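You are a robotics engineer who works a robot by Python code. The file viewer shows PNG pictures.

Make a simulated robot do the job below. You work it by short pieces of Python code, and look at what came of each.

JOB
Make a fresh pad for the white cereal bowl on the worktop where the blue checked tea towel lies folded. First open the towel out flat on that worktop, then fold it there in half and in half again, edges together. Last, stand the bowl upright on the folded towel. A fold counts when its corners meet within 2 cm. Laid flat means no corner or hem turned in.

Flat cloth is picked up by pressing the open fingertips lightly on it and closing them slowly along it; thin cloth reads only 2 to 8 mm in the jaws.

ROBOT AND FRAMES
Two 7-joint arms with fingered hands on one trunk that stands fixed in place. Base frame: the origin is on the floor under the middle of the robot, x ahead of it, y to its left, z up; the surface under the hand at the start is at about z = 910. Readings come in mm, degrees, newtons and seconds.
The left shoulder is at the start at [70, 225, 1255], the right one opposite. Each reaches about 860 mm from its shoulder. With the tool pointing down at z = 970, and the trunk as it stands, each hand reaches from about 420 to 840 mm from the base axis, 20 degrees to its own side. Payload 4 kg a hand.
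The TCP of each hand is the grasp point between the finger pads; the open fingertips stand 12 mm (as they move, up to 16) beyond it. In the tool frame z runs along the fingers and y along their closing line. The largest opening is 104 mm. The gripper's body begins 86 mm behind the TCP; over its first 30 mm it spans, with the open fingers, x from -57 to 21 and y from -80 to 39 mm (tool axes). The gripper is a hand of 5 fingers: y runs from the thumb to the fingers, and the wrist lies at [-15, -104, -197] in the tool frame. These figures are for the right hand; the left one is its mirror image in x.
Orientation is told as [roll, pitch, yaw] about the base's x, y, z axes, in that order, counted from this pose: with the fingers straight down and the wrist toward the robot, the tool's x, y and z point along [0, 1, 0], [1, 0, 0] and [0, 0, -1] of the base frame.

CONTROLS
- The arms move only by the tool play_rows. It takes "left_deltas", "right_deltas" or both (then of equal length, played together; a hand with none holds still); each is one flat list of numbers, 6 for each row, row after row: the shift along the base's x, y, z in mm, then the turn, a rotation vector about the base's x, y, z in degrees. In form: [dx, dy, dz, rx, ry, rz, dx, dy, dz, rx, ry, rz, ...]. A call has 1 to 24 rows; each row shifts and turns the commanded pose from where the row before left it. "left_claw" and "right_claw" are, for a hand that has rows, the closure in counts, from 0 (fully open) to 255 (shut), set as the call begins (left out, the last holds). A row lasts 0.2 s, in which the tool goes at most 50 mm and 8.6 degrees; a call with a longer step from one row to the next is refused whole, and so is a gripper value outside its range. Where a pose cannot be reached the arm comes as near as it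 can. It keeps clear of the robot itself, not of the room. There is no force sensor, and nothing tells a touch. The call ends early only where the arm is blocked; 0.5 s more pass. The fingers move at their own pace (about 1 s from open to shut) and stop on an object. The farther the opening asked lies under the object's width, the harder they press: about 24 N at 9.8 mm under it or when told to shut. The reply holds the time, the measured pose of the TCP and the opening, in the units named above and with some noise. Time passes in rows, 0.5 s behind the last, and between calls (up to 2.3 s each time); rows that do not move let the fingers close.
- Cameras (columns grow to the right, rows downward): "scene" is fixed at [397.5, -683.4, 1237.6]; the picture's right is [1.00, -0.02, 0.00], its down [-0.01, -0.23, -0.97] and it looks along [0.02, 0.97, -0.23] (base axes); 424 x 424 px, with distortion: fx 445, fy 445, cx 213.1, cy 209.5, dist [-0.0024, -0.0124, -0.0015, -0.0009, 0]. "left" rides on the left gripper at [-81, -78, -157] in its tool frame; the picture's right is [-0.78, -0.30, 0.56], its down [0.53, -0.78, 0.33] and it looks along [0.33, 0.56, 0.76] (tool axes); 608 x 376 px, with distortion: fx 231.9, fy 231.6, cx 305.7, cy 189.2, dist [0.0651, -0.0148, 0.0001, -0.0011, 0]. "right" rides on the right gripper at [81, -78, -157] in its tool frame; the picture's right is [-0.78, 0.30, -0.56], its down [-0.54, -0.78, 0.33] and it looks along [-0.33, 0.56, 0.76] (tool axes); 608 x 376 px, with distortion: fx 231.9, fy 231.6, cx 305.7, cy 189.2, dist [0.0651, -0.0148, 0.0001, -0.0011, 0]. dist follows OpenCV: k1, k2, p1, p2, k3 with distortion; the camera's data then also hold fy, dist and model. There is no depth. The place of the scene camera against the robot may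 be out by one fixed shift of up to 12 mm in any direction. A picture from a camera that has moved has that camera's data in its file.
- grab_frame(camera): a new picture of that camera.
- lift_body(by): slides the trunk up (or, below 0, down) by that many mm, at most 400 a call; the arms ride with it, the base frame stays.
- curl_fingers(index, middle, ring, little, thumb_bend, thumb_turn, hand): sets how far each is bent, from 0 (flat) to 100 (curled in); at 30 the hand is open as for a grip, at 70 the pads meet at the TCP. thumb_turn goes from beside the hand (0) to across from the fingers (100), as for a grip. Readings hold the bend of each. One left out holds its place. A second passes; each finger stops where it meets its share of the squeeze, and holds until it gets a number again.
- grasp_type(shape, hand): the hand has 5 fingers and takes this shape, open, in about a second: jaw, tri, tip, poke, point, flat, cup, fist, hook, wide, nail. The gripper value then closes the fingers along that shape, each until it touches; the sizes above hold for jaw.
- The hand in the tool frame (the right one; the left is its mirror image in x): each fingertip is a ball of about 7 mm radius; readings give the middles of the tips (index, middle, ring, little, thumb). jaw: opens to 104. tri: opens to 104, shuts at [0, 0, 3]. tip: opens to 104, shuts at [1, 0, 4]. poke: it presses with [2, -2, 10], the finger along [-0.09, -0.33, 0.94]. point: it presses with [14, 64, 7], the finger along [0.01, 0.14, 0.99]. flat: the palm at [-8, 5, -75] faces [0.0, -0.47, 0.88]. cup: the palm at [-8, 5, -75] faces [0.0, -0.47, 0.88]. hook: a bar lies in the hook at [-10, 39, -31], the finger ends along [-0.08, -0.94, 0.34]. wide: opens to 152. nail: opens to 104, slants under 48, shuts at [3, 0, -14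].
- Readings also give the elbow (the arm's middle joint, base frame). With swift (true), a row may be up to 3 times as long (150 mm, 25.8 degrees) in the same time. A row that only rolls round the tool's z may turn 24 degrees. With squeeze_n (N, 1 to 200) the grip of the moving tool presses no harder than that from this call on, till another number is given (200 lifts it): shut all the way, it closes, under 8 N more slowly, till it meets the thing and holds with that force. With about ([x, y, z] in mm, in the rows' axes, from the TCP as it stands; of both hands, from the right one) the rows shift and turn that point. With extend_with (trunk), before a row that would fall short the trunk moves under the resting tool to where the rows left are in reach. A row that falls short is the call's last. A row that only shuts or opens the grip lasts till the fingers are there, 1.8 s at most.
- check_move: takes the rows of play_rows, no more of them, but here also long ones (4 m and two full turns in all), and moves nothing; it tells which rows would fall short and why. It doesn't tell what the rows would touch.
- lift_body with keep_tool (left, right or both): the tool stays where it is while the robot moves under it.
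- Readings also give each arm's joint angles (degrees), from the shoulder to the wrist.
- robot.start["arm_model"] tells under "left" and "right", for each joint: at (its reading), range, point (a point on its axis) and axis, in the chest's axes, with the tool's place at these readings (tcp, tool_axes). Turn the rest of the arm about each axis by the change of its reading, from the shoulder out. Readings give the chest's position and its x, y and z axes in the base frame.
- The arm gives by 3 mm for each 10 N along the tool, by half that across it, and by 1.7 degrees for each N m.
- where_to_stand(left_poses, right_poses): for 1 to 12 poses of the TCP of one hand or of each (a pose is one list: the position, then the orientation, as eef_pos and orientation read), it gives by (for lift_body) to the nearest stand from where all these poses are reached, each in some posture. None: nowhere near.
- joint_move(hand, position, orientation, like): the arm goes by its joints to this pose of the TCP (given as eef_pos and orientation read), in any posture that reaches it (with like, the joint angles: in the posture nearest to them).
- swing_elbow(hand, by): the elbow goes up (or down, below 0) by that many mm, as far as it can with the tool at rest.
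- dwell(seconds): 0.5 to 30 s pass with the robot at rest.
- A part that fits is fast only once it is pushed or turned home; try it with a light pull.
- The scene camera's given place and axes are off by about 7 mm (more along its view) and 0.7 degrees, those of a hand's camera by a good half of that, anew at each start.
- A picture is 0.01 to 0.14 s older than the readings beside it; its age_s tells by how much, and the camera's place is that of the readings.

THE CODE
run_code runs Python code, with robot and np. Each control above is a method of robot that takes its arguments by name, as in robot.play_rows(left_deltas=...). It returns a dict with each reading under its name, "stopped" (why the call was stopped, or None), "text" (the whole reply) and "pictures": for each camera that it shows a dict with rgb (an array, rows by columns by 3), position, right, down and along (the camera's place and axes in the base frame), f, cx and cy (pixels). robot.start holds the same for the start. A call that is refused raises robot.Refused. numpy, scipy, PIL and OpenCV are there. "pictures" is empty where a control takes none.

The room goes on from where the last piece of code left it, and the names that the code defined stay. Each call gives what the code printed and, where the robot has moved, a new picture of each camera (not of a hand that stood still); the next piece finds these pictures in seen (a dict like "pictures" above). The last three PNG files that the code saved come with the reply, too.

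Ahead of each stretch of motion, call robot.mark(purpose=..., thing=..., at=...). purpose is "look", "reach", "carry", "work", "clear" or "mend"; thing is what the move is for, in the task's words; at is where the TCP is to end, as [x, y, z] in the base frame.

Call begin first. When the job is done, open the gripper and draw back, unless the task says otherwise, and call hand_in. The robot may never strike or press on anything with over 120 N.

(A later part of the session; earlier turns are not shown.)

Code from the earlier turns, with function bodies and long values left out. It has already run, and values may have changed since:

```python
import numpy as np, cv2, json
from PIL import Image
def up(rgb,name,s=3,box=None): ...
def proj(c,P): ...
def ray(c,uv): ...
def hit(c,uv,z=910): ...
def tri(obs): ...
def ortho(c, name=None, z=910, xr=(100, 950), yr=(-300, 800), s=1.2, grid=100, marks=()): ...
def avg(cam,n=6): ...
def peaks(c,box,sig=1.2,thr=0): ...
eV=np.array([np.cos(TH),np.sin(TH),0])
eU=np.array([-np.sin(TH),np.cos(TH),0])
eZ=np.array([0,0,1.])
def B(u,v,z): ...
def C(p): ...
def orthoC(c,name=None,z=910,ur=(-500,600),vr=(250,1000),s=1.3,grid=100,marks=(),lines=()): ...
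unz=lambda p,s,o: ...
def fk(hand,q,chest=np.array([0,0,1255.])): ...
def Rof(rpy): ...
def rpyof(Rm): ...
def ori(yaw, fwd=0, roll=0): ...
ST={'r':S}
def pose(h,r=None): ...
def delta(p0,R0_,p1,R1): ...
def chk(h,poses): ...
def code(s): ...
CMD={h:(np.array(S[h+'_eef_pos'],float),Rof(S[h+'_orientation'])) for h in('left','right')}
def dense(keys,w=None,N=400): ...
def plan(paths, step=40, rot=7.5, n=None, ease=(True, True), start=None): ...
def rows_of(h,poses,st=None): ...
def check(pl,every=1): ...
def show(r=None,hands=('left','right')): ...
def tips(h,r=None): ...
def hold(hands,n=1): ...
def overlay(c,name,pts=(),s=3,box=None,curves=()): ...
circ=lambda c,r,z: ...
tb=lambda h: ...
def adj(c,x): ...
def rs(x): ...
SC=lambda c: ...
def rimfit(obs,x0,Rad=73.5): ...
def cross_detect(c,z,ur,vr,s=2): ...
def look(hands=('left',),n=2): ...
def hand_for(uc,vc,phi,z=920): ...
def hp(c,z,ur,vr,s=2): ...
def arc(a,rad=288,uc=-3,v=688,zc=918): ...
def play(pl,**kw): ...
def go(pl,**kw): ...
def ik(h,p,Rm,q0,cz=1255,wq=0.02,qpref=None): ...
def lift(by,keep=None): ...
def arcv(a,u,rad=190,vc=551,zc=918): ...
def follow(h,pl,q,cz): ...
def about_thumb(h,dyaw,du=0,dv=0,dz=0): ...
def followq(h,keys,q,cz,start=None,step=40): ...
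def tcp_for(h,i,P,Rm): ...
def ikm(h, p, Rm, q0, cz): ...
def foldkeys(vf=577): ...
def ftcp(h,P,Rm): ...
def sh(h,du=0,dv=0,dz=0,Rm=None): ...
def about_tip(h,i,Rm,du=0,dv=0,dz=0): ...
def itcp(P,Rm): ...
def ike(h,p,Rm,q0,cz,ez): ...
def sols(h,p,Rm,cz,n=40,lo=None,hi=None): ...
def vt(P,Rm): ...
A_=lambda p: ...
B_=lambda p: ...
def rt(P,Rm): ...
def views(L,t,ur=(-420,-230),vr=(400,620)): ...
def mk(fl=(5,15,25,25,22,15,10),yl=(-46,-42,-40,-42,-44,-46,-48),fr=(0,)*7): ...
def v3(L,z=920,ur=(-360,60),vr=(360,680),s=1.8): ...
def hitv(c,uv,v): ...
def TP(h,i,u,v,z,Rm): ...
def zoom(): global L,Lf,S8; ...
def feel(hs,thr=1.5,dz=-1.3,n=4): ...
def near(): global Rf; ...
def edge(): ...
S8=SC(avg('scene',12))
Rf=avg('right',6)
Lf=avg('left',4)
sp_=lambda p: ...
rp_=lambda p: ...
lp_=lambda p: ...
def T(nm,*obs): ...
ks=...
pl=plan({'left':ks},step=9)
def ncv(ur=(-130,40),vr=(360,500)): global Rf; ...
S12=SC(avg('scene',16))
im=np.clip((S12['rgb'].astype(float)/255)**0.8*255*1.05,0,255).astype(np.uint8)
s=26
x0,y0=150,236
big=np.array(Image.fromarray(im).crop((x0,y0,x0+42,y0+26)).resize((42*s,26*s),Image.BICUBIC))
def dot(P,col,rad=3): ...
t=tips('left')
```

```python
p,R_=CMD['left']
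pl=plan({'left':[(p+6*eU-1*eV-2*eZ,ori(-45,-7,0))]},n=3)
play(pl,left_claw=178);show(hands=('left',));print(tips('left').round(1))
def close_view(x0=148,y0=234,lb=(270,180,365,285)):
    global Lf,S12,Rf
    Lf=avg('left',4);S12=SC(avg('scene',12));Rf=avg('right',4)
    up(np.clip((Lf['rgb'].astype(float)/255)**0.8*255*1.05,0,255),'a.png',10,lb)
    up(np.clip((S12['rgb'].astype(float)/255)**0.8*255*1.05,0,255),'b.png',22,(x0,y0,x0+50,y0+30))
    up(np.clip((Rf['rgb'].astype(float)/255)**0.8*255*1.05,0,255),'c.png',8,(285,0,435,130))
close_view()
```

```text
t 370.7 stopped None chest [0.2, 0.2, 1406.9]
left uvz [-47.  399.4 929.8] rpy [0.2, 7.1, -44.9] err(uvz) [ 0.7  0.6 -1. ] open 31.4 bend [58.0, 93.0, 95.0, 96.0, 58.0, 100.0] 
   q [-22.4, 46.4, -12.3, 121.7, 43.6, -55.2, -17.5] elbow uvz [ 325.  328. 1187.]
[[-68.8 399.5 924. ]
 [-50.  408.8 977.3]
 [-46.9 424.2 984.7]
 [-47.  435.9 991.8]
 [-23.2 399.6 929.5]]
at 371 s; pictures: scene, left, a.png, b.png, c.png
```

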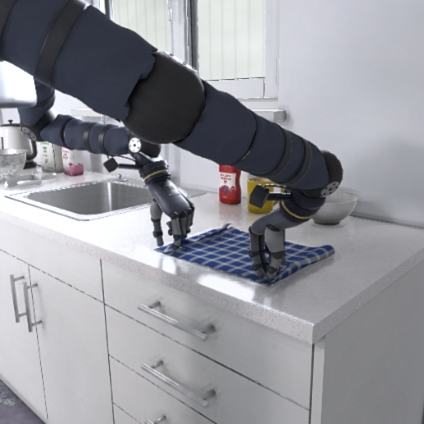

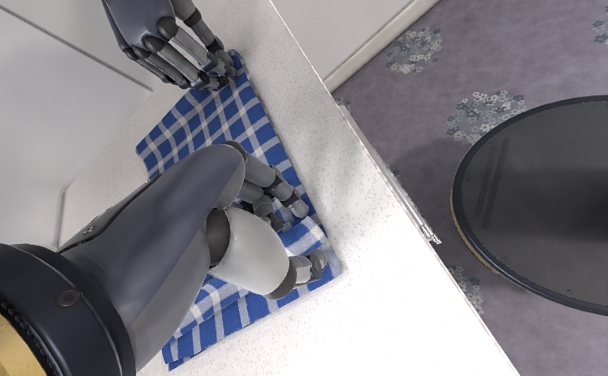

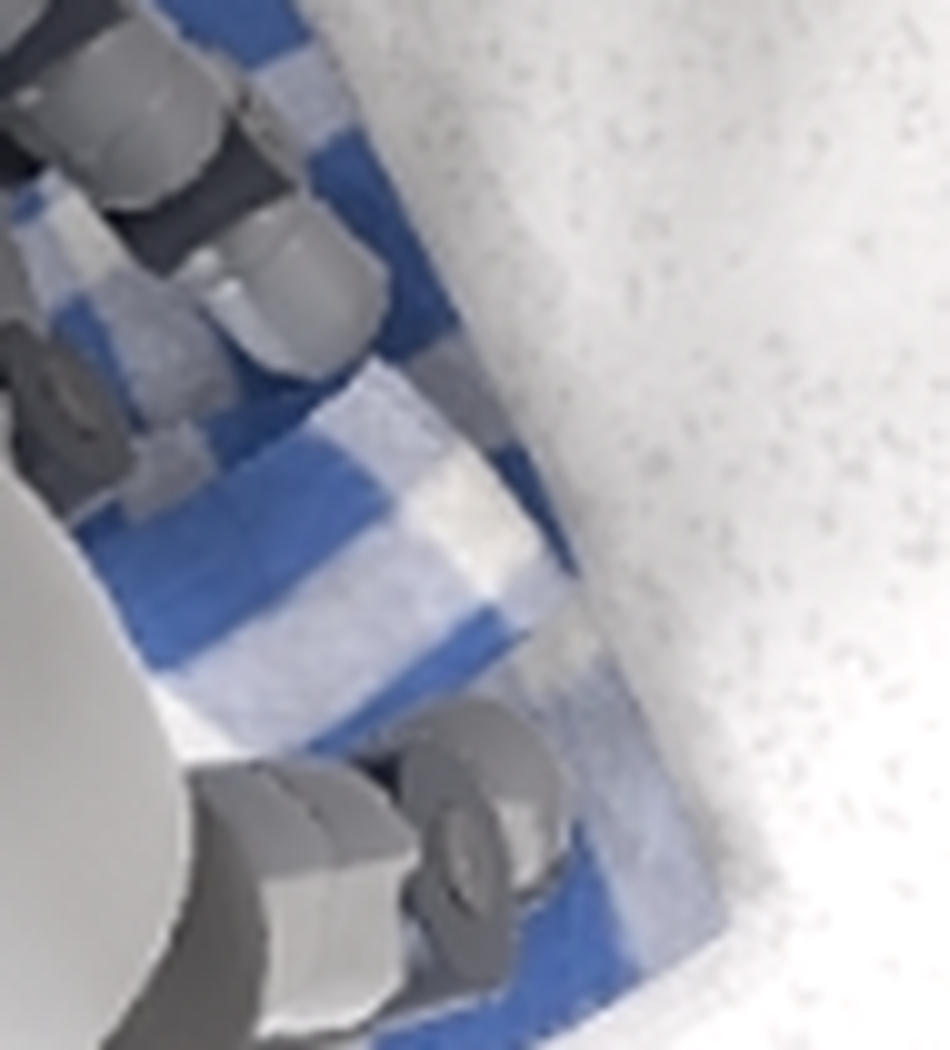

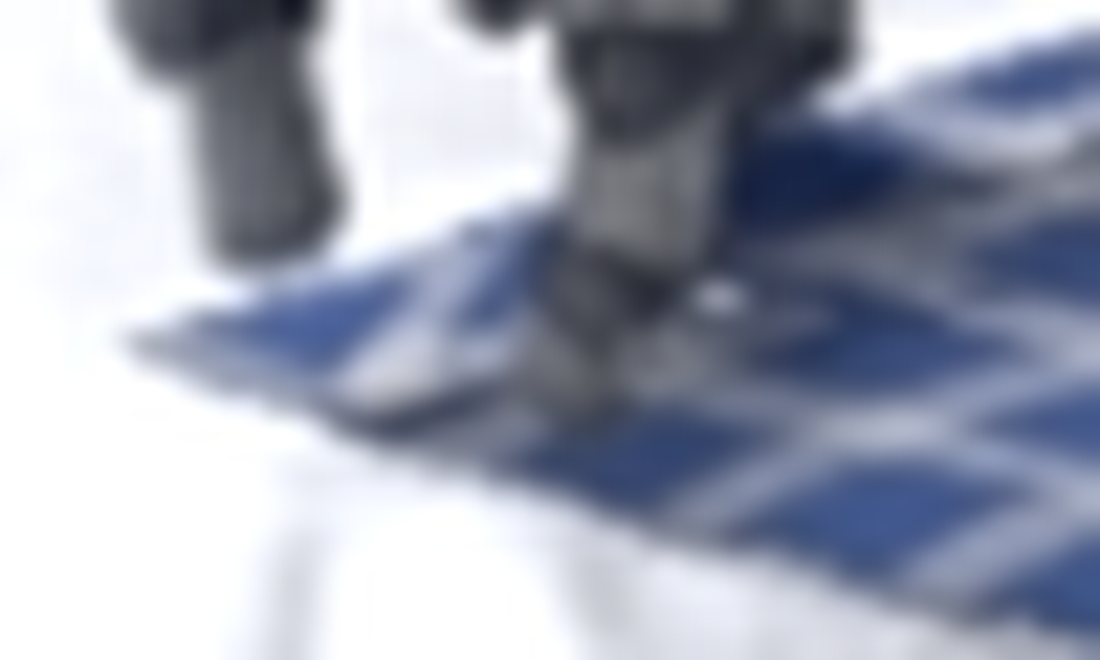

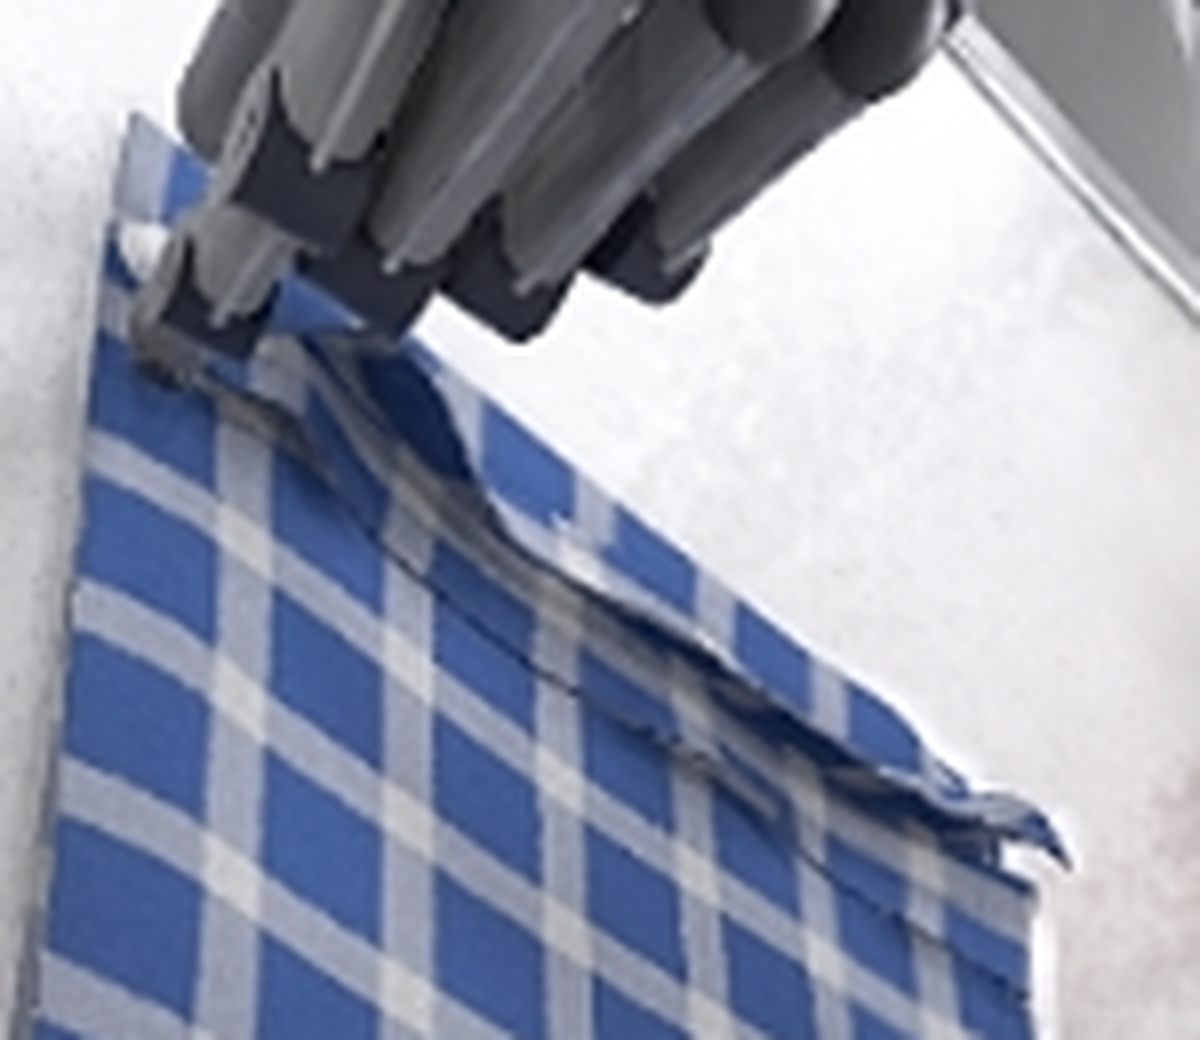

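```python
Rn=ori(-45,-12,0)
ks=[TP('left',0,u,v,z,Rn) for u,v,z in [(-68.5,400,922.5),(-63,400,923),(-57,400.5,927),(-49,401,931)]]
pl=plan({'left':ks},step=5)
print(len(pl['left']))
play(pl);show(hands=('left',));print(tips('left').round(1))
close_view()
```

```text
7
t 372.4 stopped None chest [0.4, 0.2, 1406.9]
left uvz [-27.8 401.4 936.1] rpy [0.0, 11.9, -44.9] err(uvz) [ 0.   0.4 -2.6] open 31.5 bend [57.0, 93.0, 95.0, 96.0, 58.0, 100.0] 
   q [-22.4, 48.7, -11.8, 123.5, 43.5, -60.4, -15.0] elbow uvz [ 330.  336. 1195.]
[[-49.  401.5 928.5]
 [-34.7 410.9 983.2]
 [-32.2 426.3 990.8]
 [-32.9 438.1 997.7]
 [ -4.  401.6 937.8]]
at 372 s; pictures: scene, left, a.png, b.png, c.png
```

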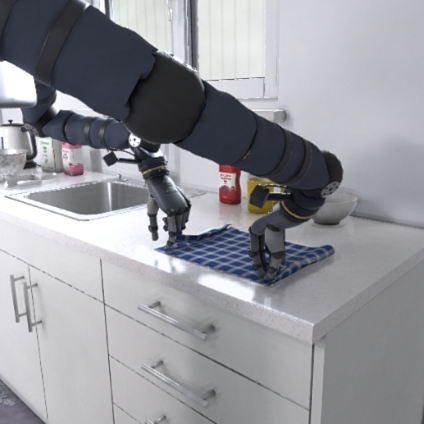

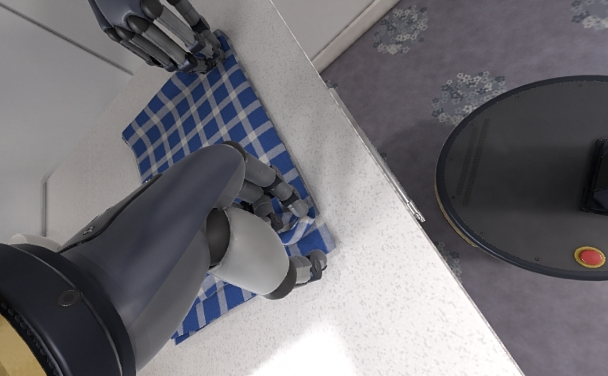

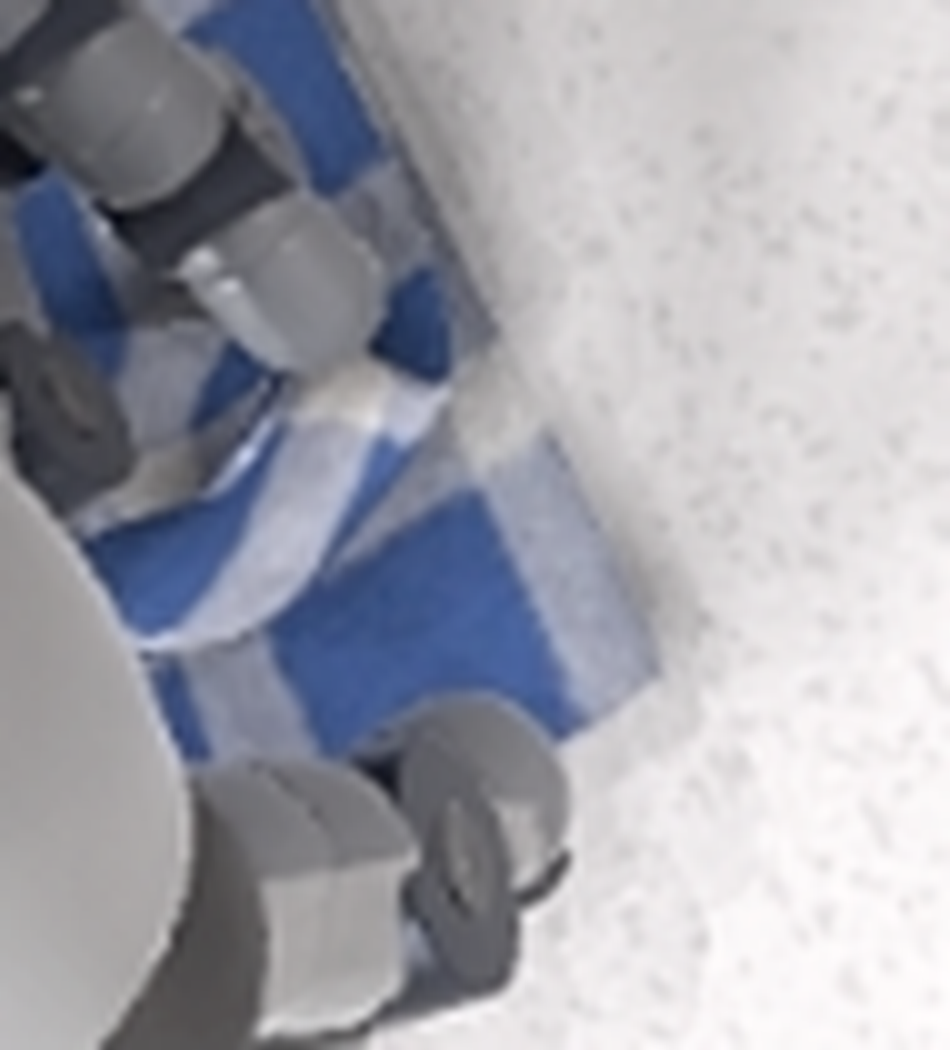

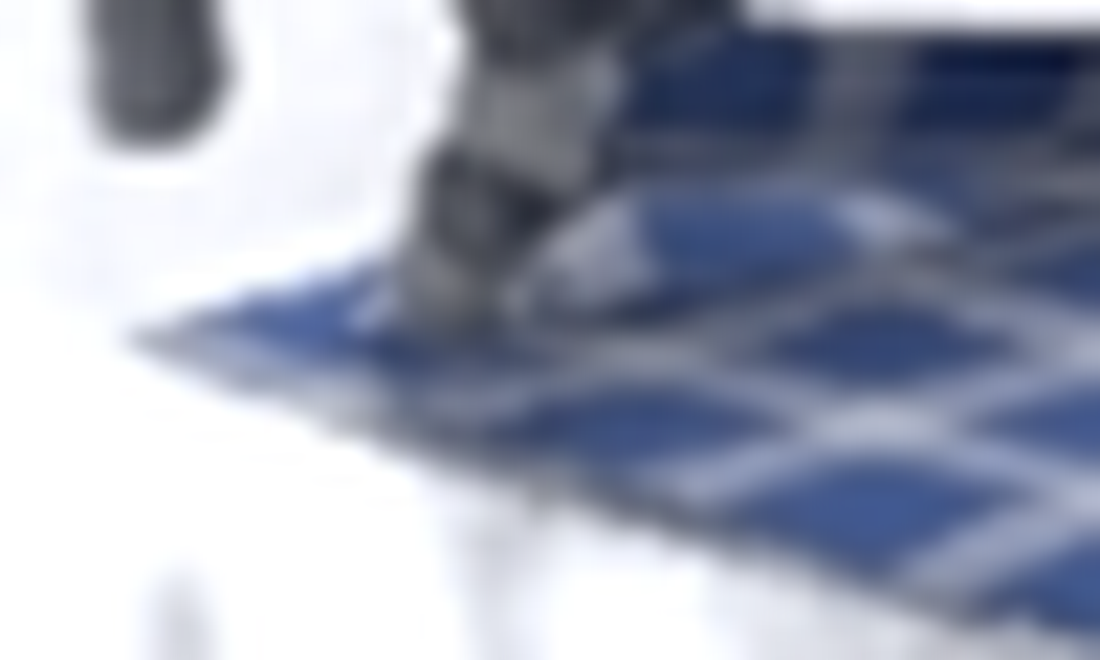

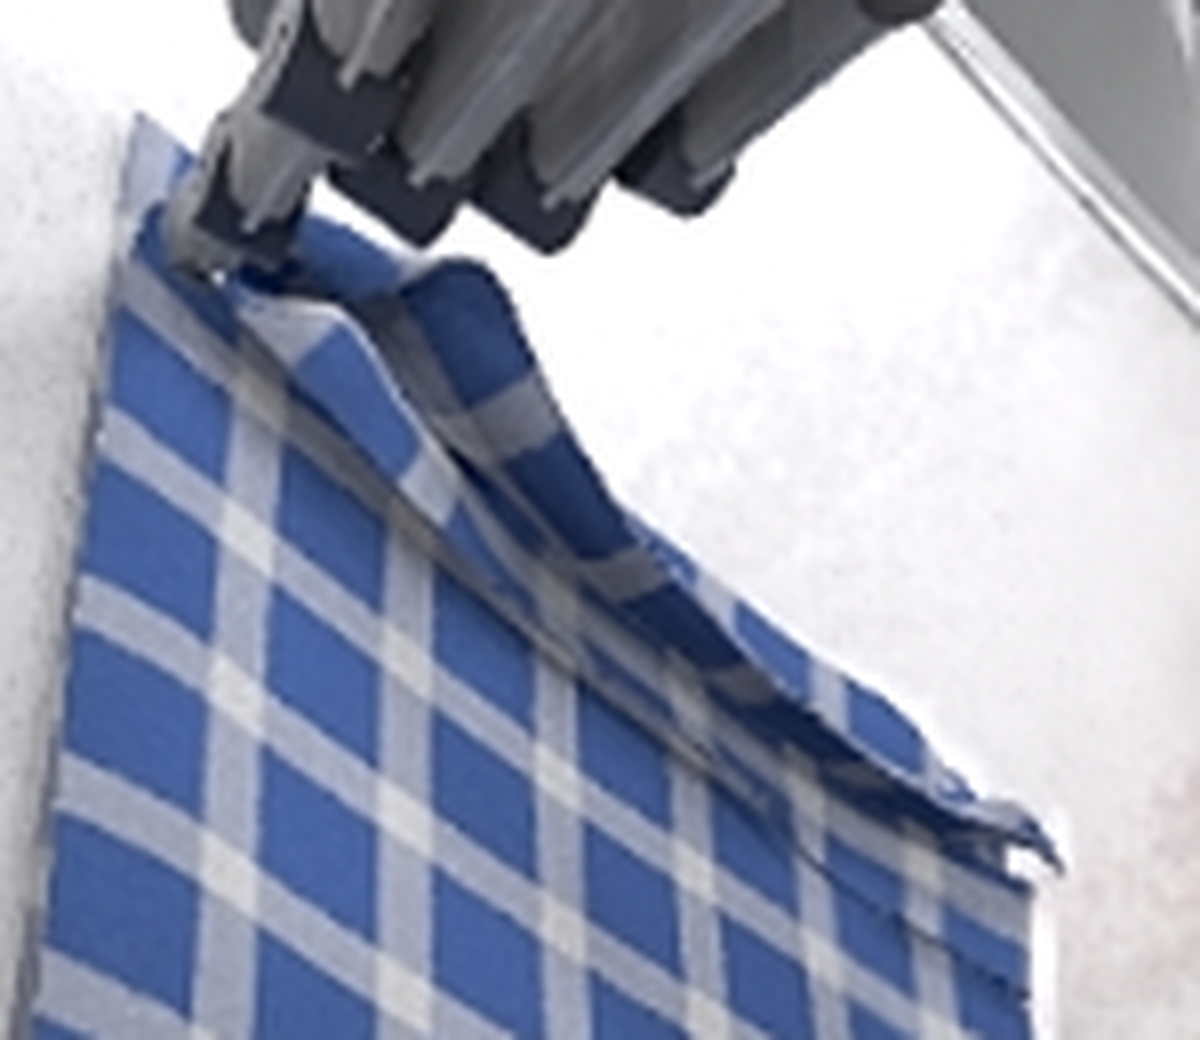

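```python
R1_=ori(-52,-10,0);R2_=ori(-68,-8,0)
ks=[TP('left',0,-53,399,940,ori(-45,-12,0)),TP('left',4,-25,410,964,R1_),TP('left',4,-62,422,964,ori(-64,-8,0)),TP('left',4,-80,424,950,R2_)]
r=ST['r'];Q,e,m=followq('left',ks,np.array(r['left_joint angles']),r['chest position'][2]);print(e,m,Q[-1].round(0))
go(plan({'left':ks},step=18));show(hands=('left',));print(tips('left').round(1))
ncv(ur=(-140,30),vr=(360,540))
```

```text
0.002312611166262197 18.540889957531803 [ -1.  46. -23. 114.  58. -67. -38.]
t 374.4 stopped None chest [0.4, 0.3, 1406.9]
left uvz [-101.2  413.9  948.6] rpy [-0.2, 8.1, -67.9] err(uvz) [ 0.7 -0.6 -1.3] open 31.4 bend [57.0, 93.0, 95.0, 96.0, 58.0, 100.0] 
   q [-0.4, 46.4, -24.6, 114.0, 58.2, -66.4, -37.5] elbow uvz [ 264.  384. 1175.]
[[-121.1  405.4  942.4]
 [-108.5  421.3  996. ]
 [-111.7  436.7 1003.3]
 [-116.6  447.4 1010.3]
 [ -79.3  423.3  948.8]]
at 374 s; pictures: scene, left, a.png, b.png, c.png
```

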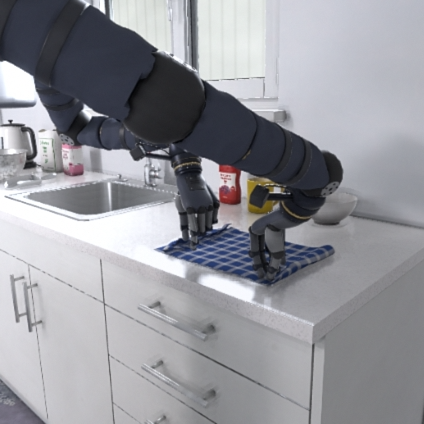

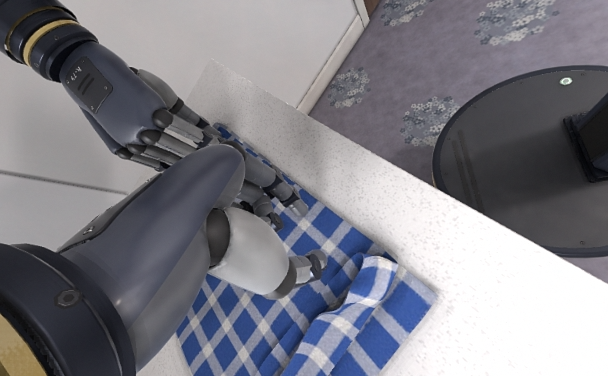

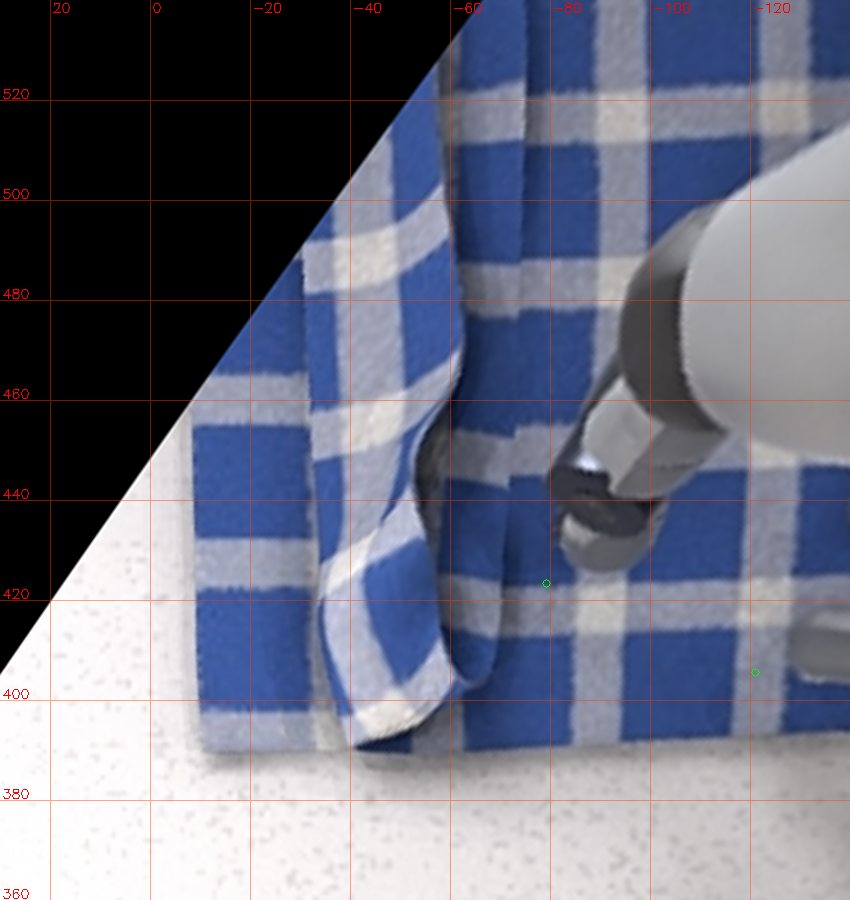

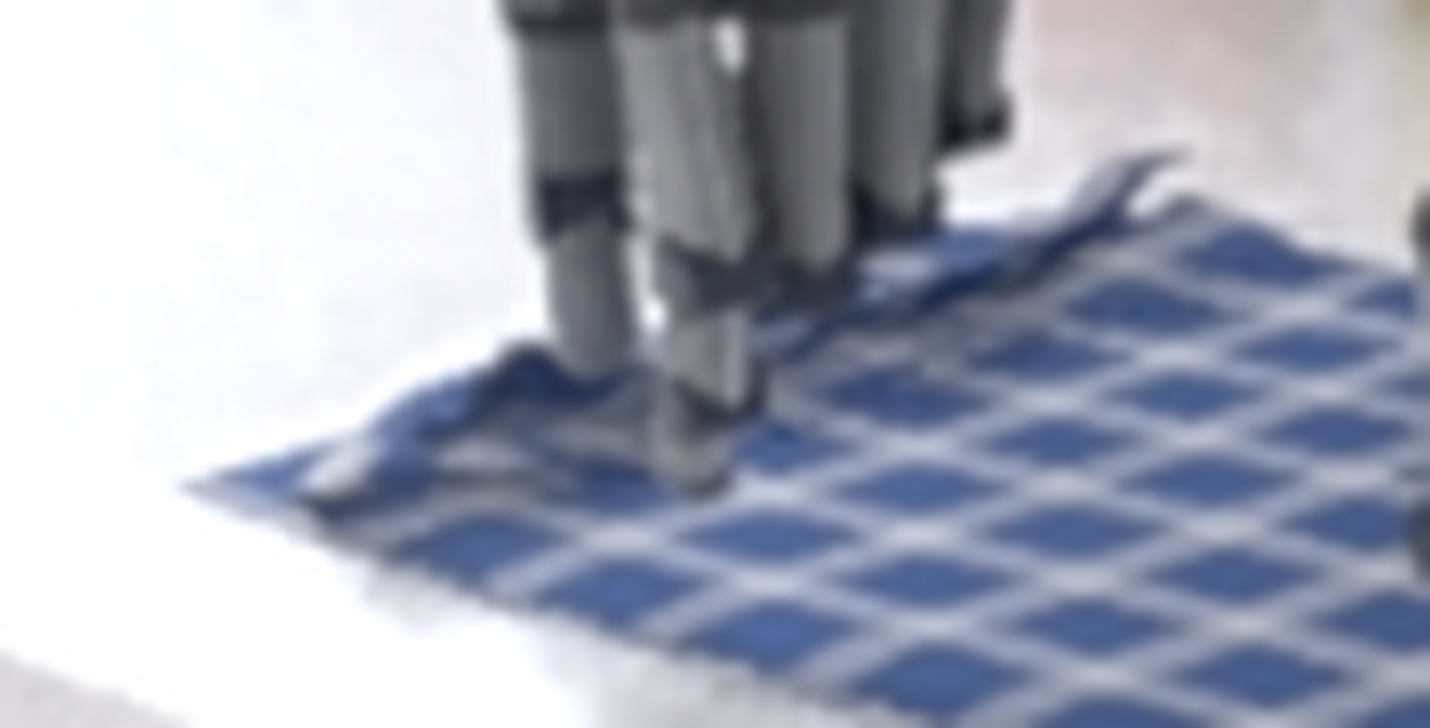

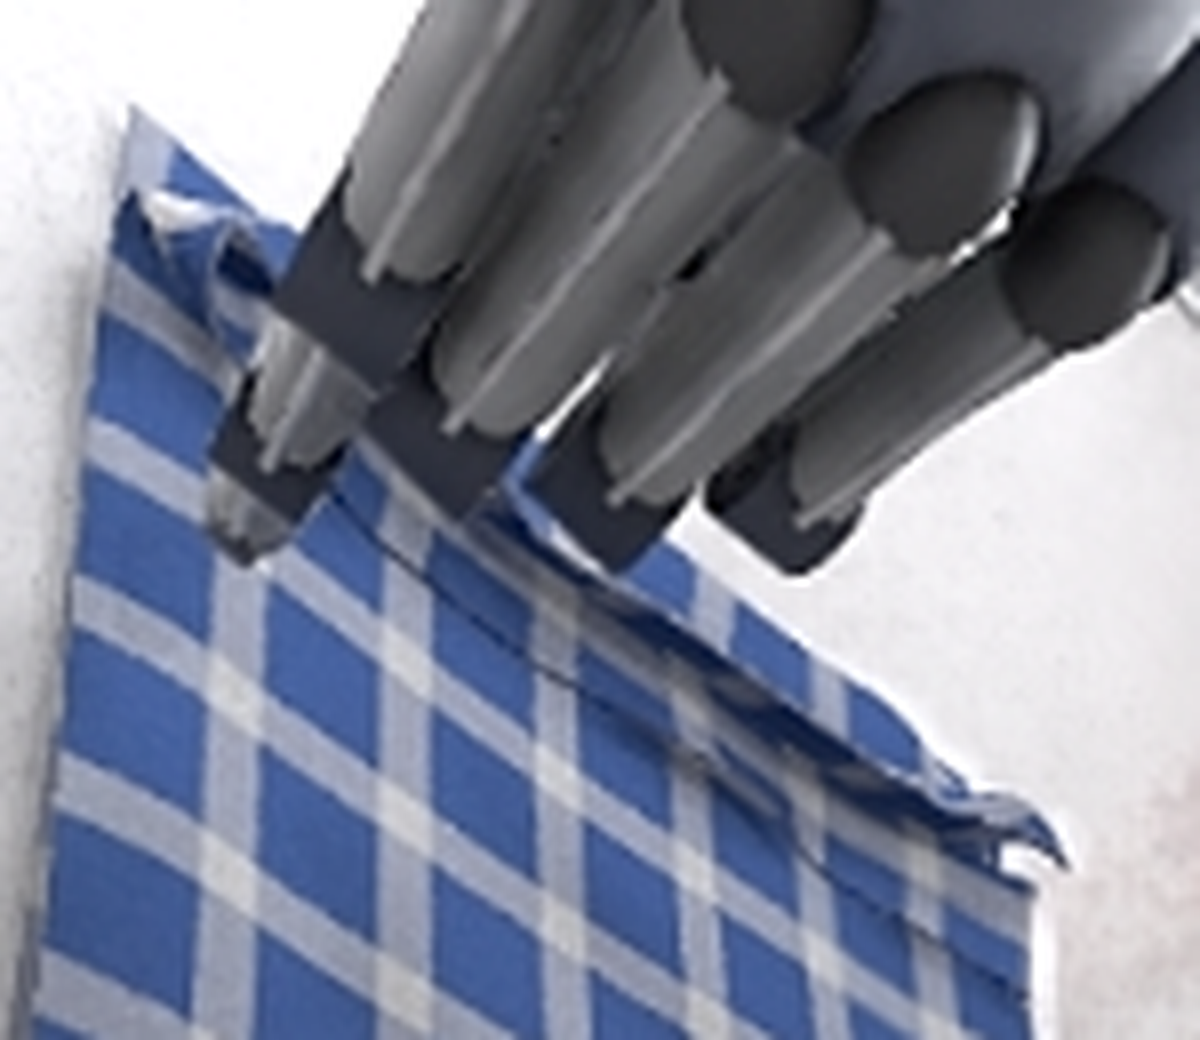

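```python
ks=[TP('left',4,u,v,z,ori(-72,f,0)) for u,v,z,f in [(-72,431,936,-5),(-62,431,933.5,-5),(-50,430,934.5,-5),(-36,428,937,-7),(-22,425,932,-3),(-14,423,927,0)]]
pl=plan({'left':ks},step=8)
print(len(pl['left']))
go(pl);show(hands=('left',));print(tips('left').round(1))
ncv(ur=(-120,40),vr=(360,500))
```

```text
12
t 377.2 stopped None chest [0.4, 0.3, 1407.1]
left uvz [-34.4 413.4 930. ] rpy [-0.3, -0.1, -71.9] err(uvz) [ 0.5  1.3 -0.2] open 31.4 bend [57.0, 93.0, 95.0, 96.0, 58.0, 100.0] 
   q [-18.0, 55.5, -14.4, 112.3, 77.5, -52.0, -59.7] elbow uvz [ 330.  370. 1220.]
[[-54.3 403.3 926.9]
 [-36.2 423.5 977.4]
 [-39.6 439.1 984.3]
 [-44.3 449.9 991.2]
 [-13.5 424.3 926.8]]
at 377 s; pictures: scene, left, a.png, b.png, c.png
```

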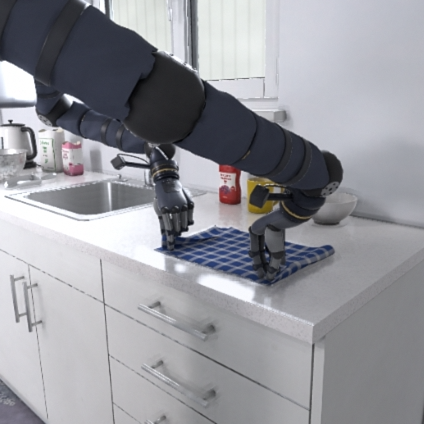

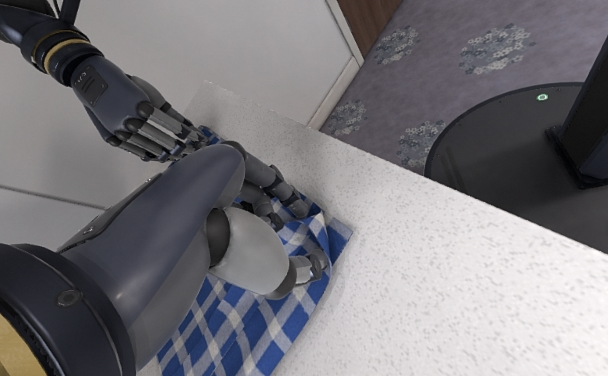

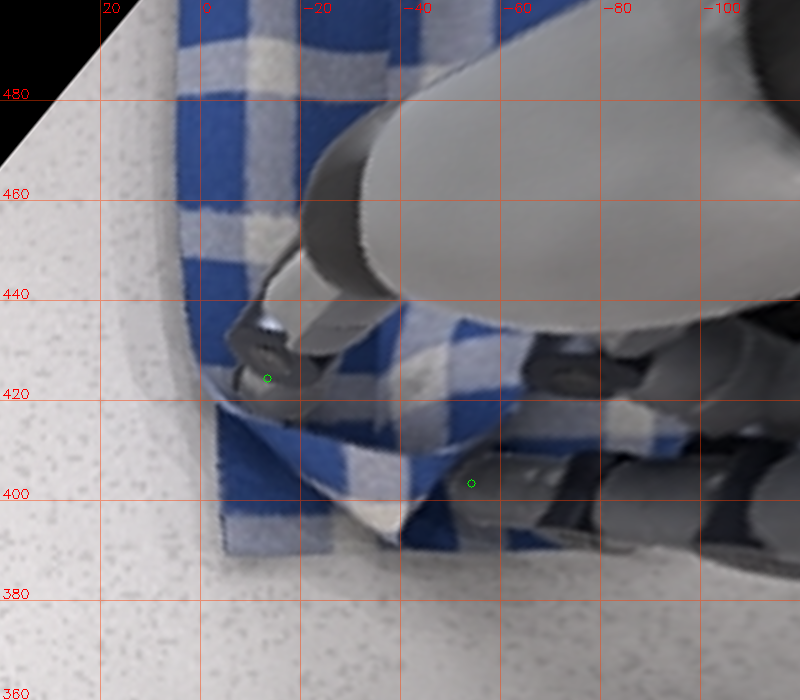

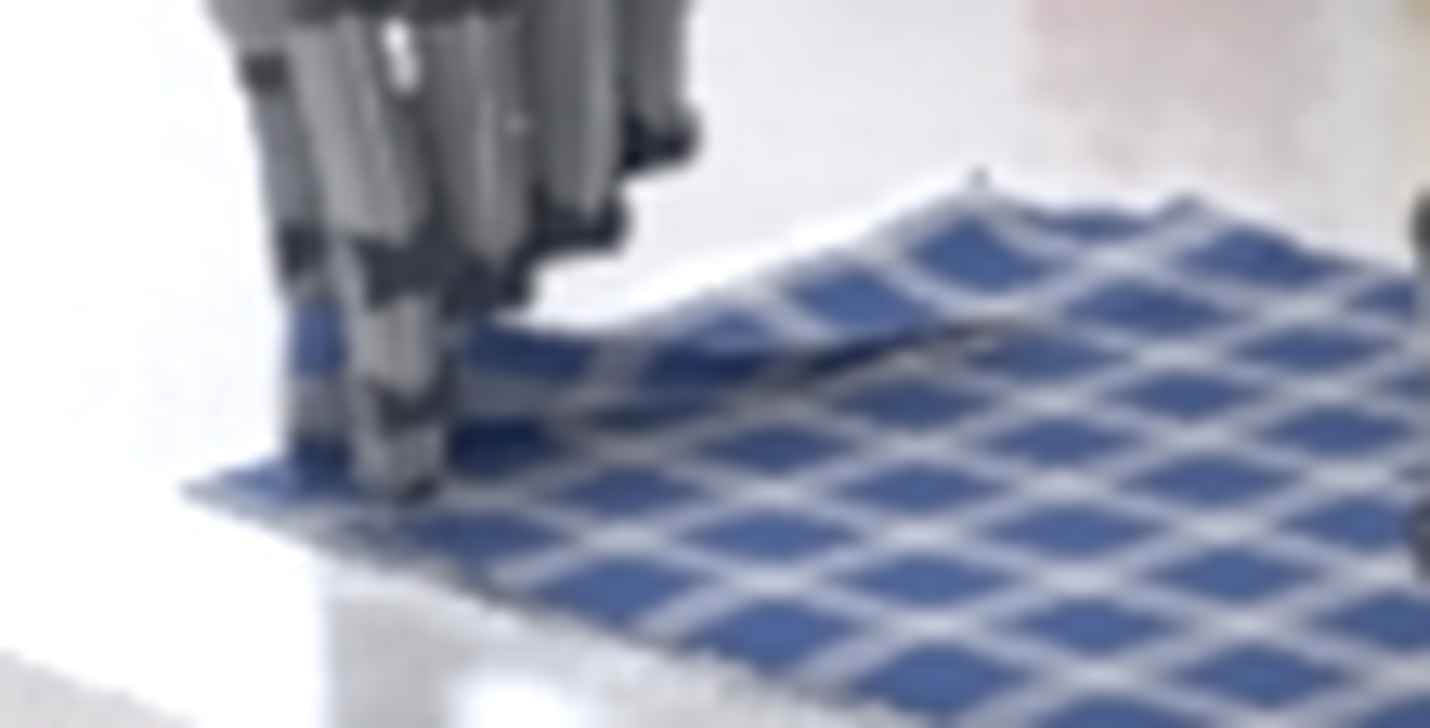

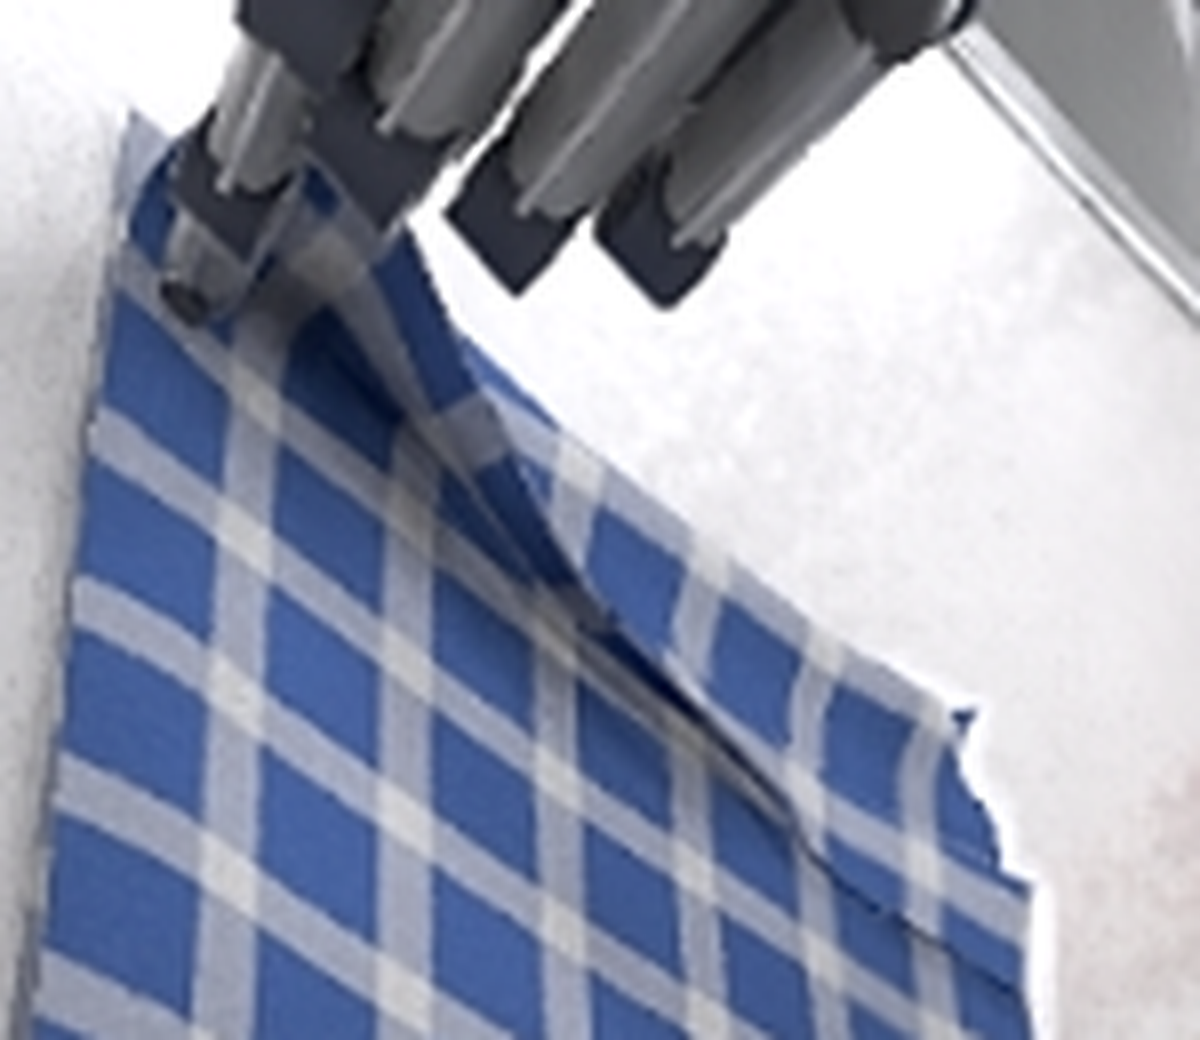

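```python
ks=[TP('left',0,u,v,z,ori(y,f,0)) for u,v,z,y,f in [(-44,403,927,-68,-9),(-30,403,926.5,-62,-14),(-13,404,924.5,-58,-14)]]
pl=plan({'left':ks},step=9)
print(len(pl['left']))
go(pl);show(hands=('left',));print(tips('left').round(1))
ncv(ur=(-120,40),vr=(360,500))
```

```text
7
t 378.8 stopped None chest [0.3, 0.2, 1407.2]
left uvz [  7.1 408.9 930.9] rpy [0.2, 13.8, -58.2] err(uvz) [-0.2  0.2 -2. ] open 31.6 bend [57.0, 93.0, 95.0, 96.0, 58.0, 100.0] 
   q [-24.6, 57.4, -12.4, 121.4, 53.9, -55.8, -29.4] elbow uvz [ 343.  361. 1235.]
[[-13.2 404.2 922.6]
 [ -3.3 416.1 977.8]
 [ -4.6 431.5 985.5]
 [ -8.3 442.8 992.5]
 [ 30.1 414.5 933.4]]
at 379 s; pictures: scene, left, a.png, b.png, c.png
```

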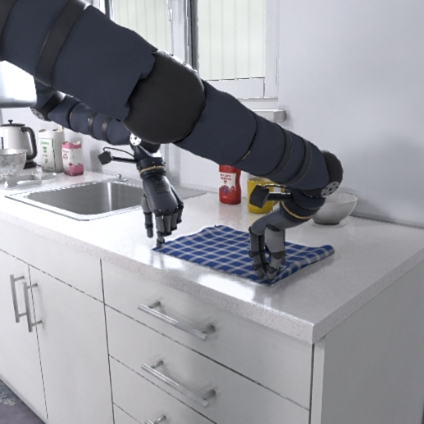

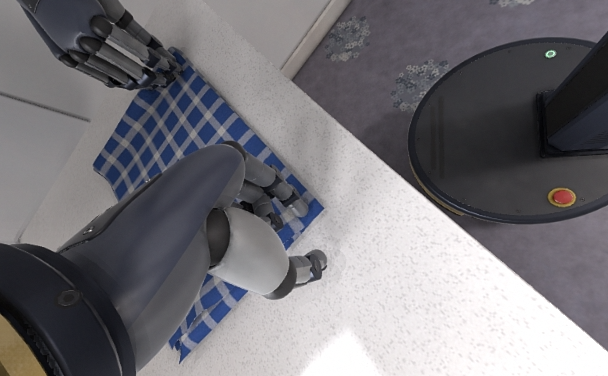

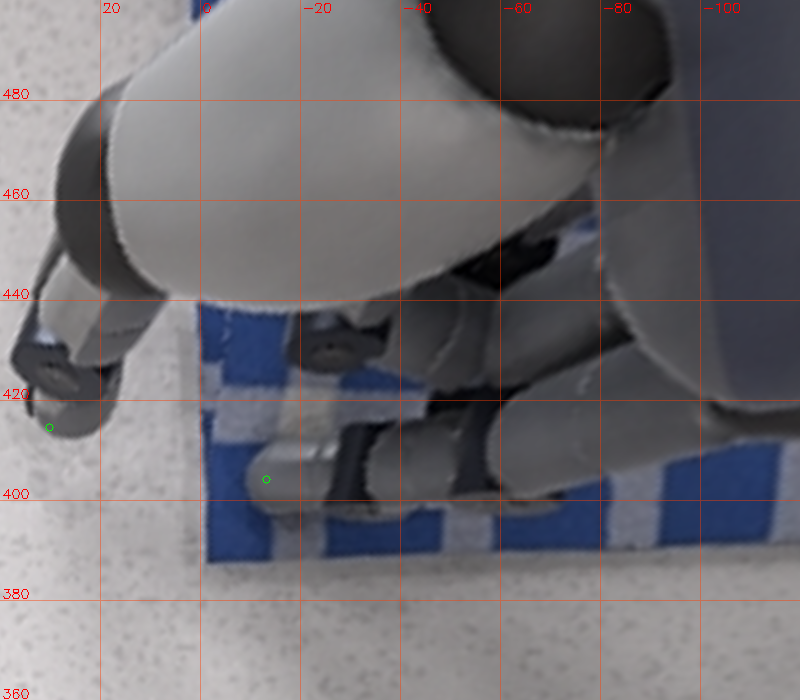

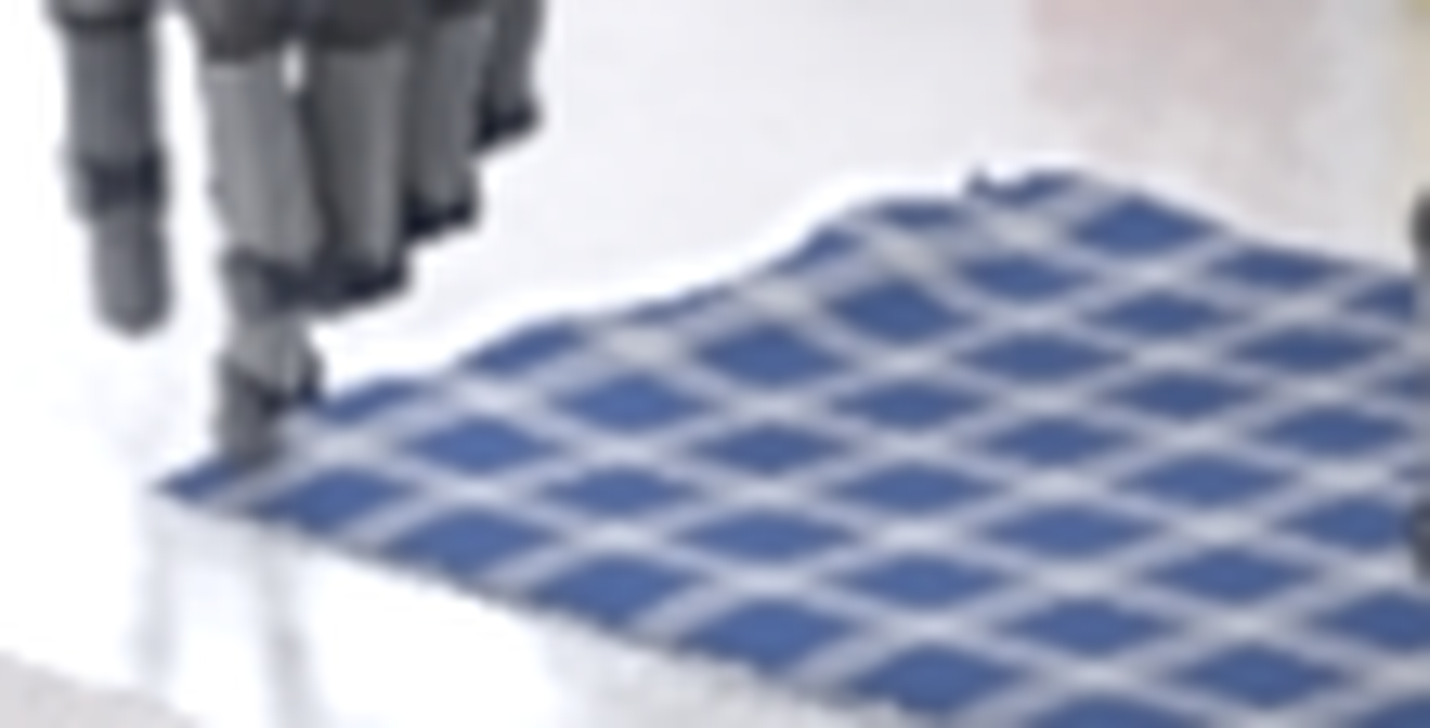

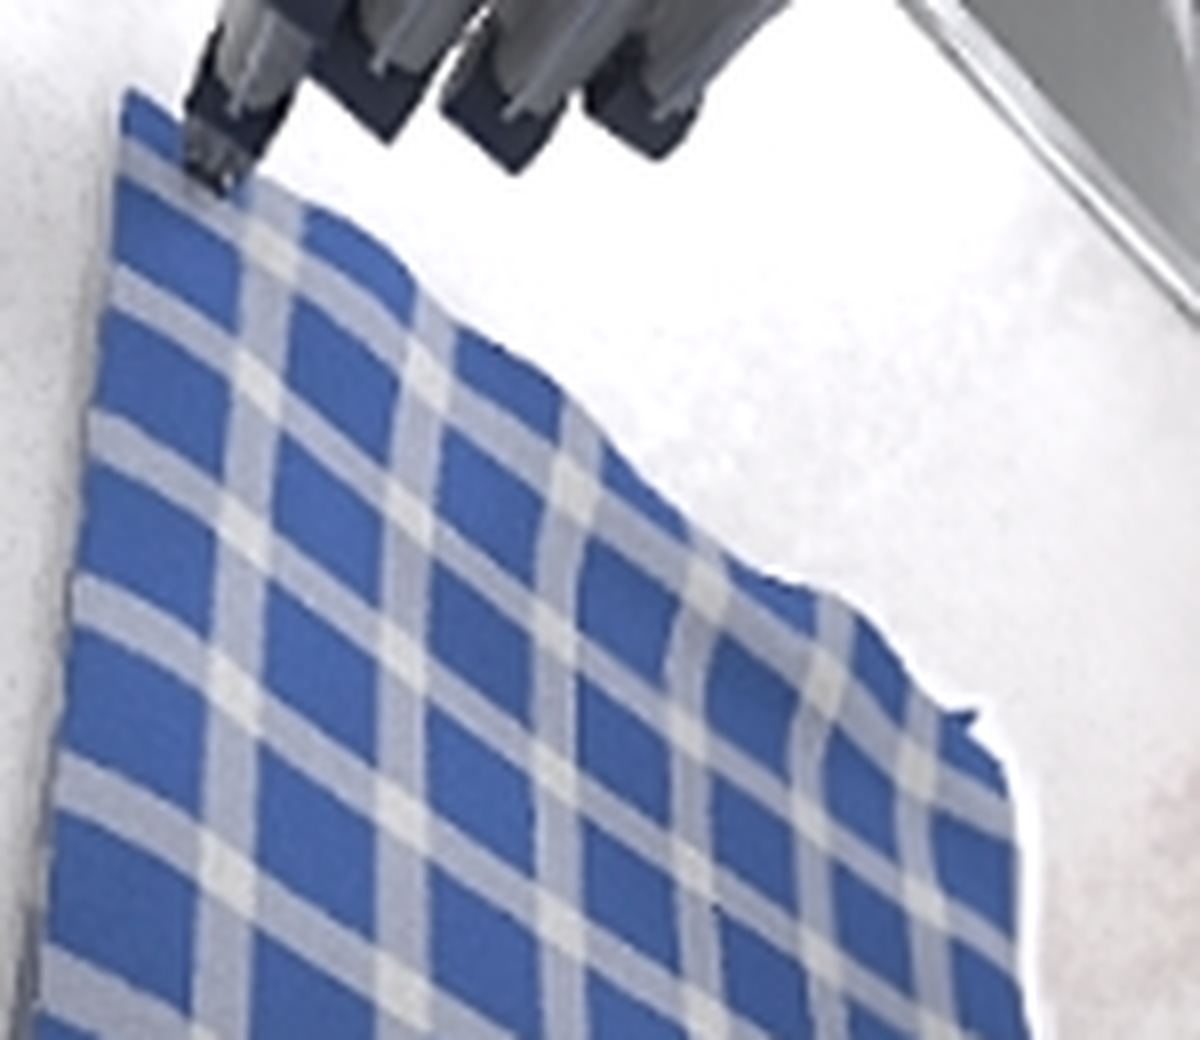

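```python
ks=[TP('left',0,-12,405,945,ori(-56,-12,0)),TP('left',0,-8,500,968,ori(-50,-4,0)),TP('left',0,-4,590,962,ori(-45,4,0))]
go(plan({'left':ks},step=28));show(hands=('left',));print(tips('left').round(1))
Lf=avg('left',6);S12=SC(avg('scene',12));Rf=avg('right',6)
orthoC(Lf,'a.png',z=918,ur=(-120,40),vr=(370,660),s=4,grid=20,marks=[tuple(x[:2]) for x in tips('left')[[0,4]]]);
up(np.clip((Lf['rgb'].astype(float)/255)**0.8*255*1.05,0,255),'c.png',6,(230,130,430,300))
up(np.clip((S12['rgb'].astype(float)/255)**0.7*255*1.05,0,255),'b.png',7,(140,190,345,300))
```

```text
t 381.2 stopped None chest [-0.1, 0.7, 1407.1]
left uvz [ 19.3 589.5 961.2] rpy [-0.1, -3.9, -45.3] err(uvz) [ 0.8 -0.5 -2.3] open 31.9 bend [57.0, 93.0, 95.0, 96.0, 57.0, 100.0] 
   q [-18.6, 59.2, 3.2, 92.2, 96.3, -50.4, -62.9] elbow uvz [ 334.  386. 1238.]
[[  -3.2  589.4  959.6]
 [  25.4  599.1 1008.4]
 [  29.8  614.6 1015. ]
 [  30.9  626.4 1021.9]
 [  42.6  589.5  956.6]]
at 381 s; pictures: scene, left, a.png, c.png, b.png
```

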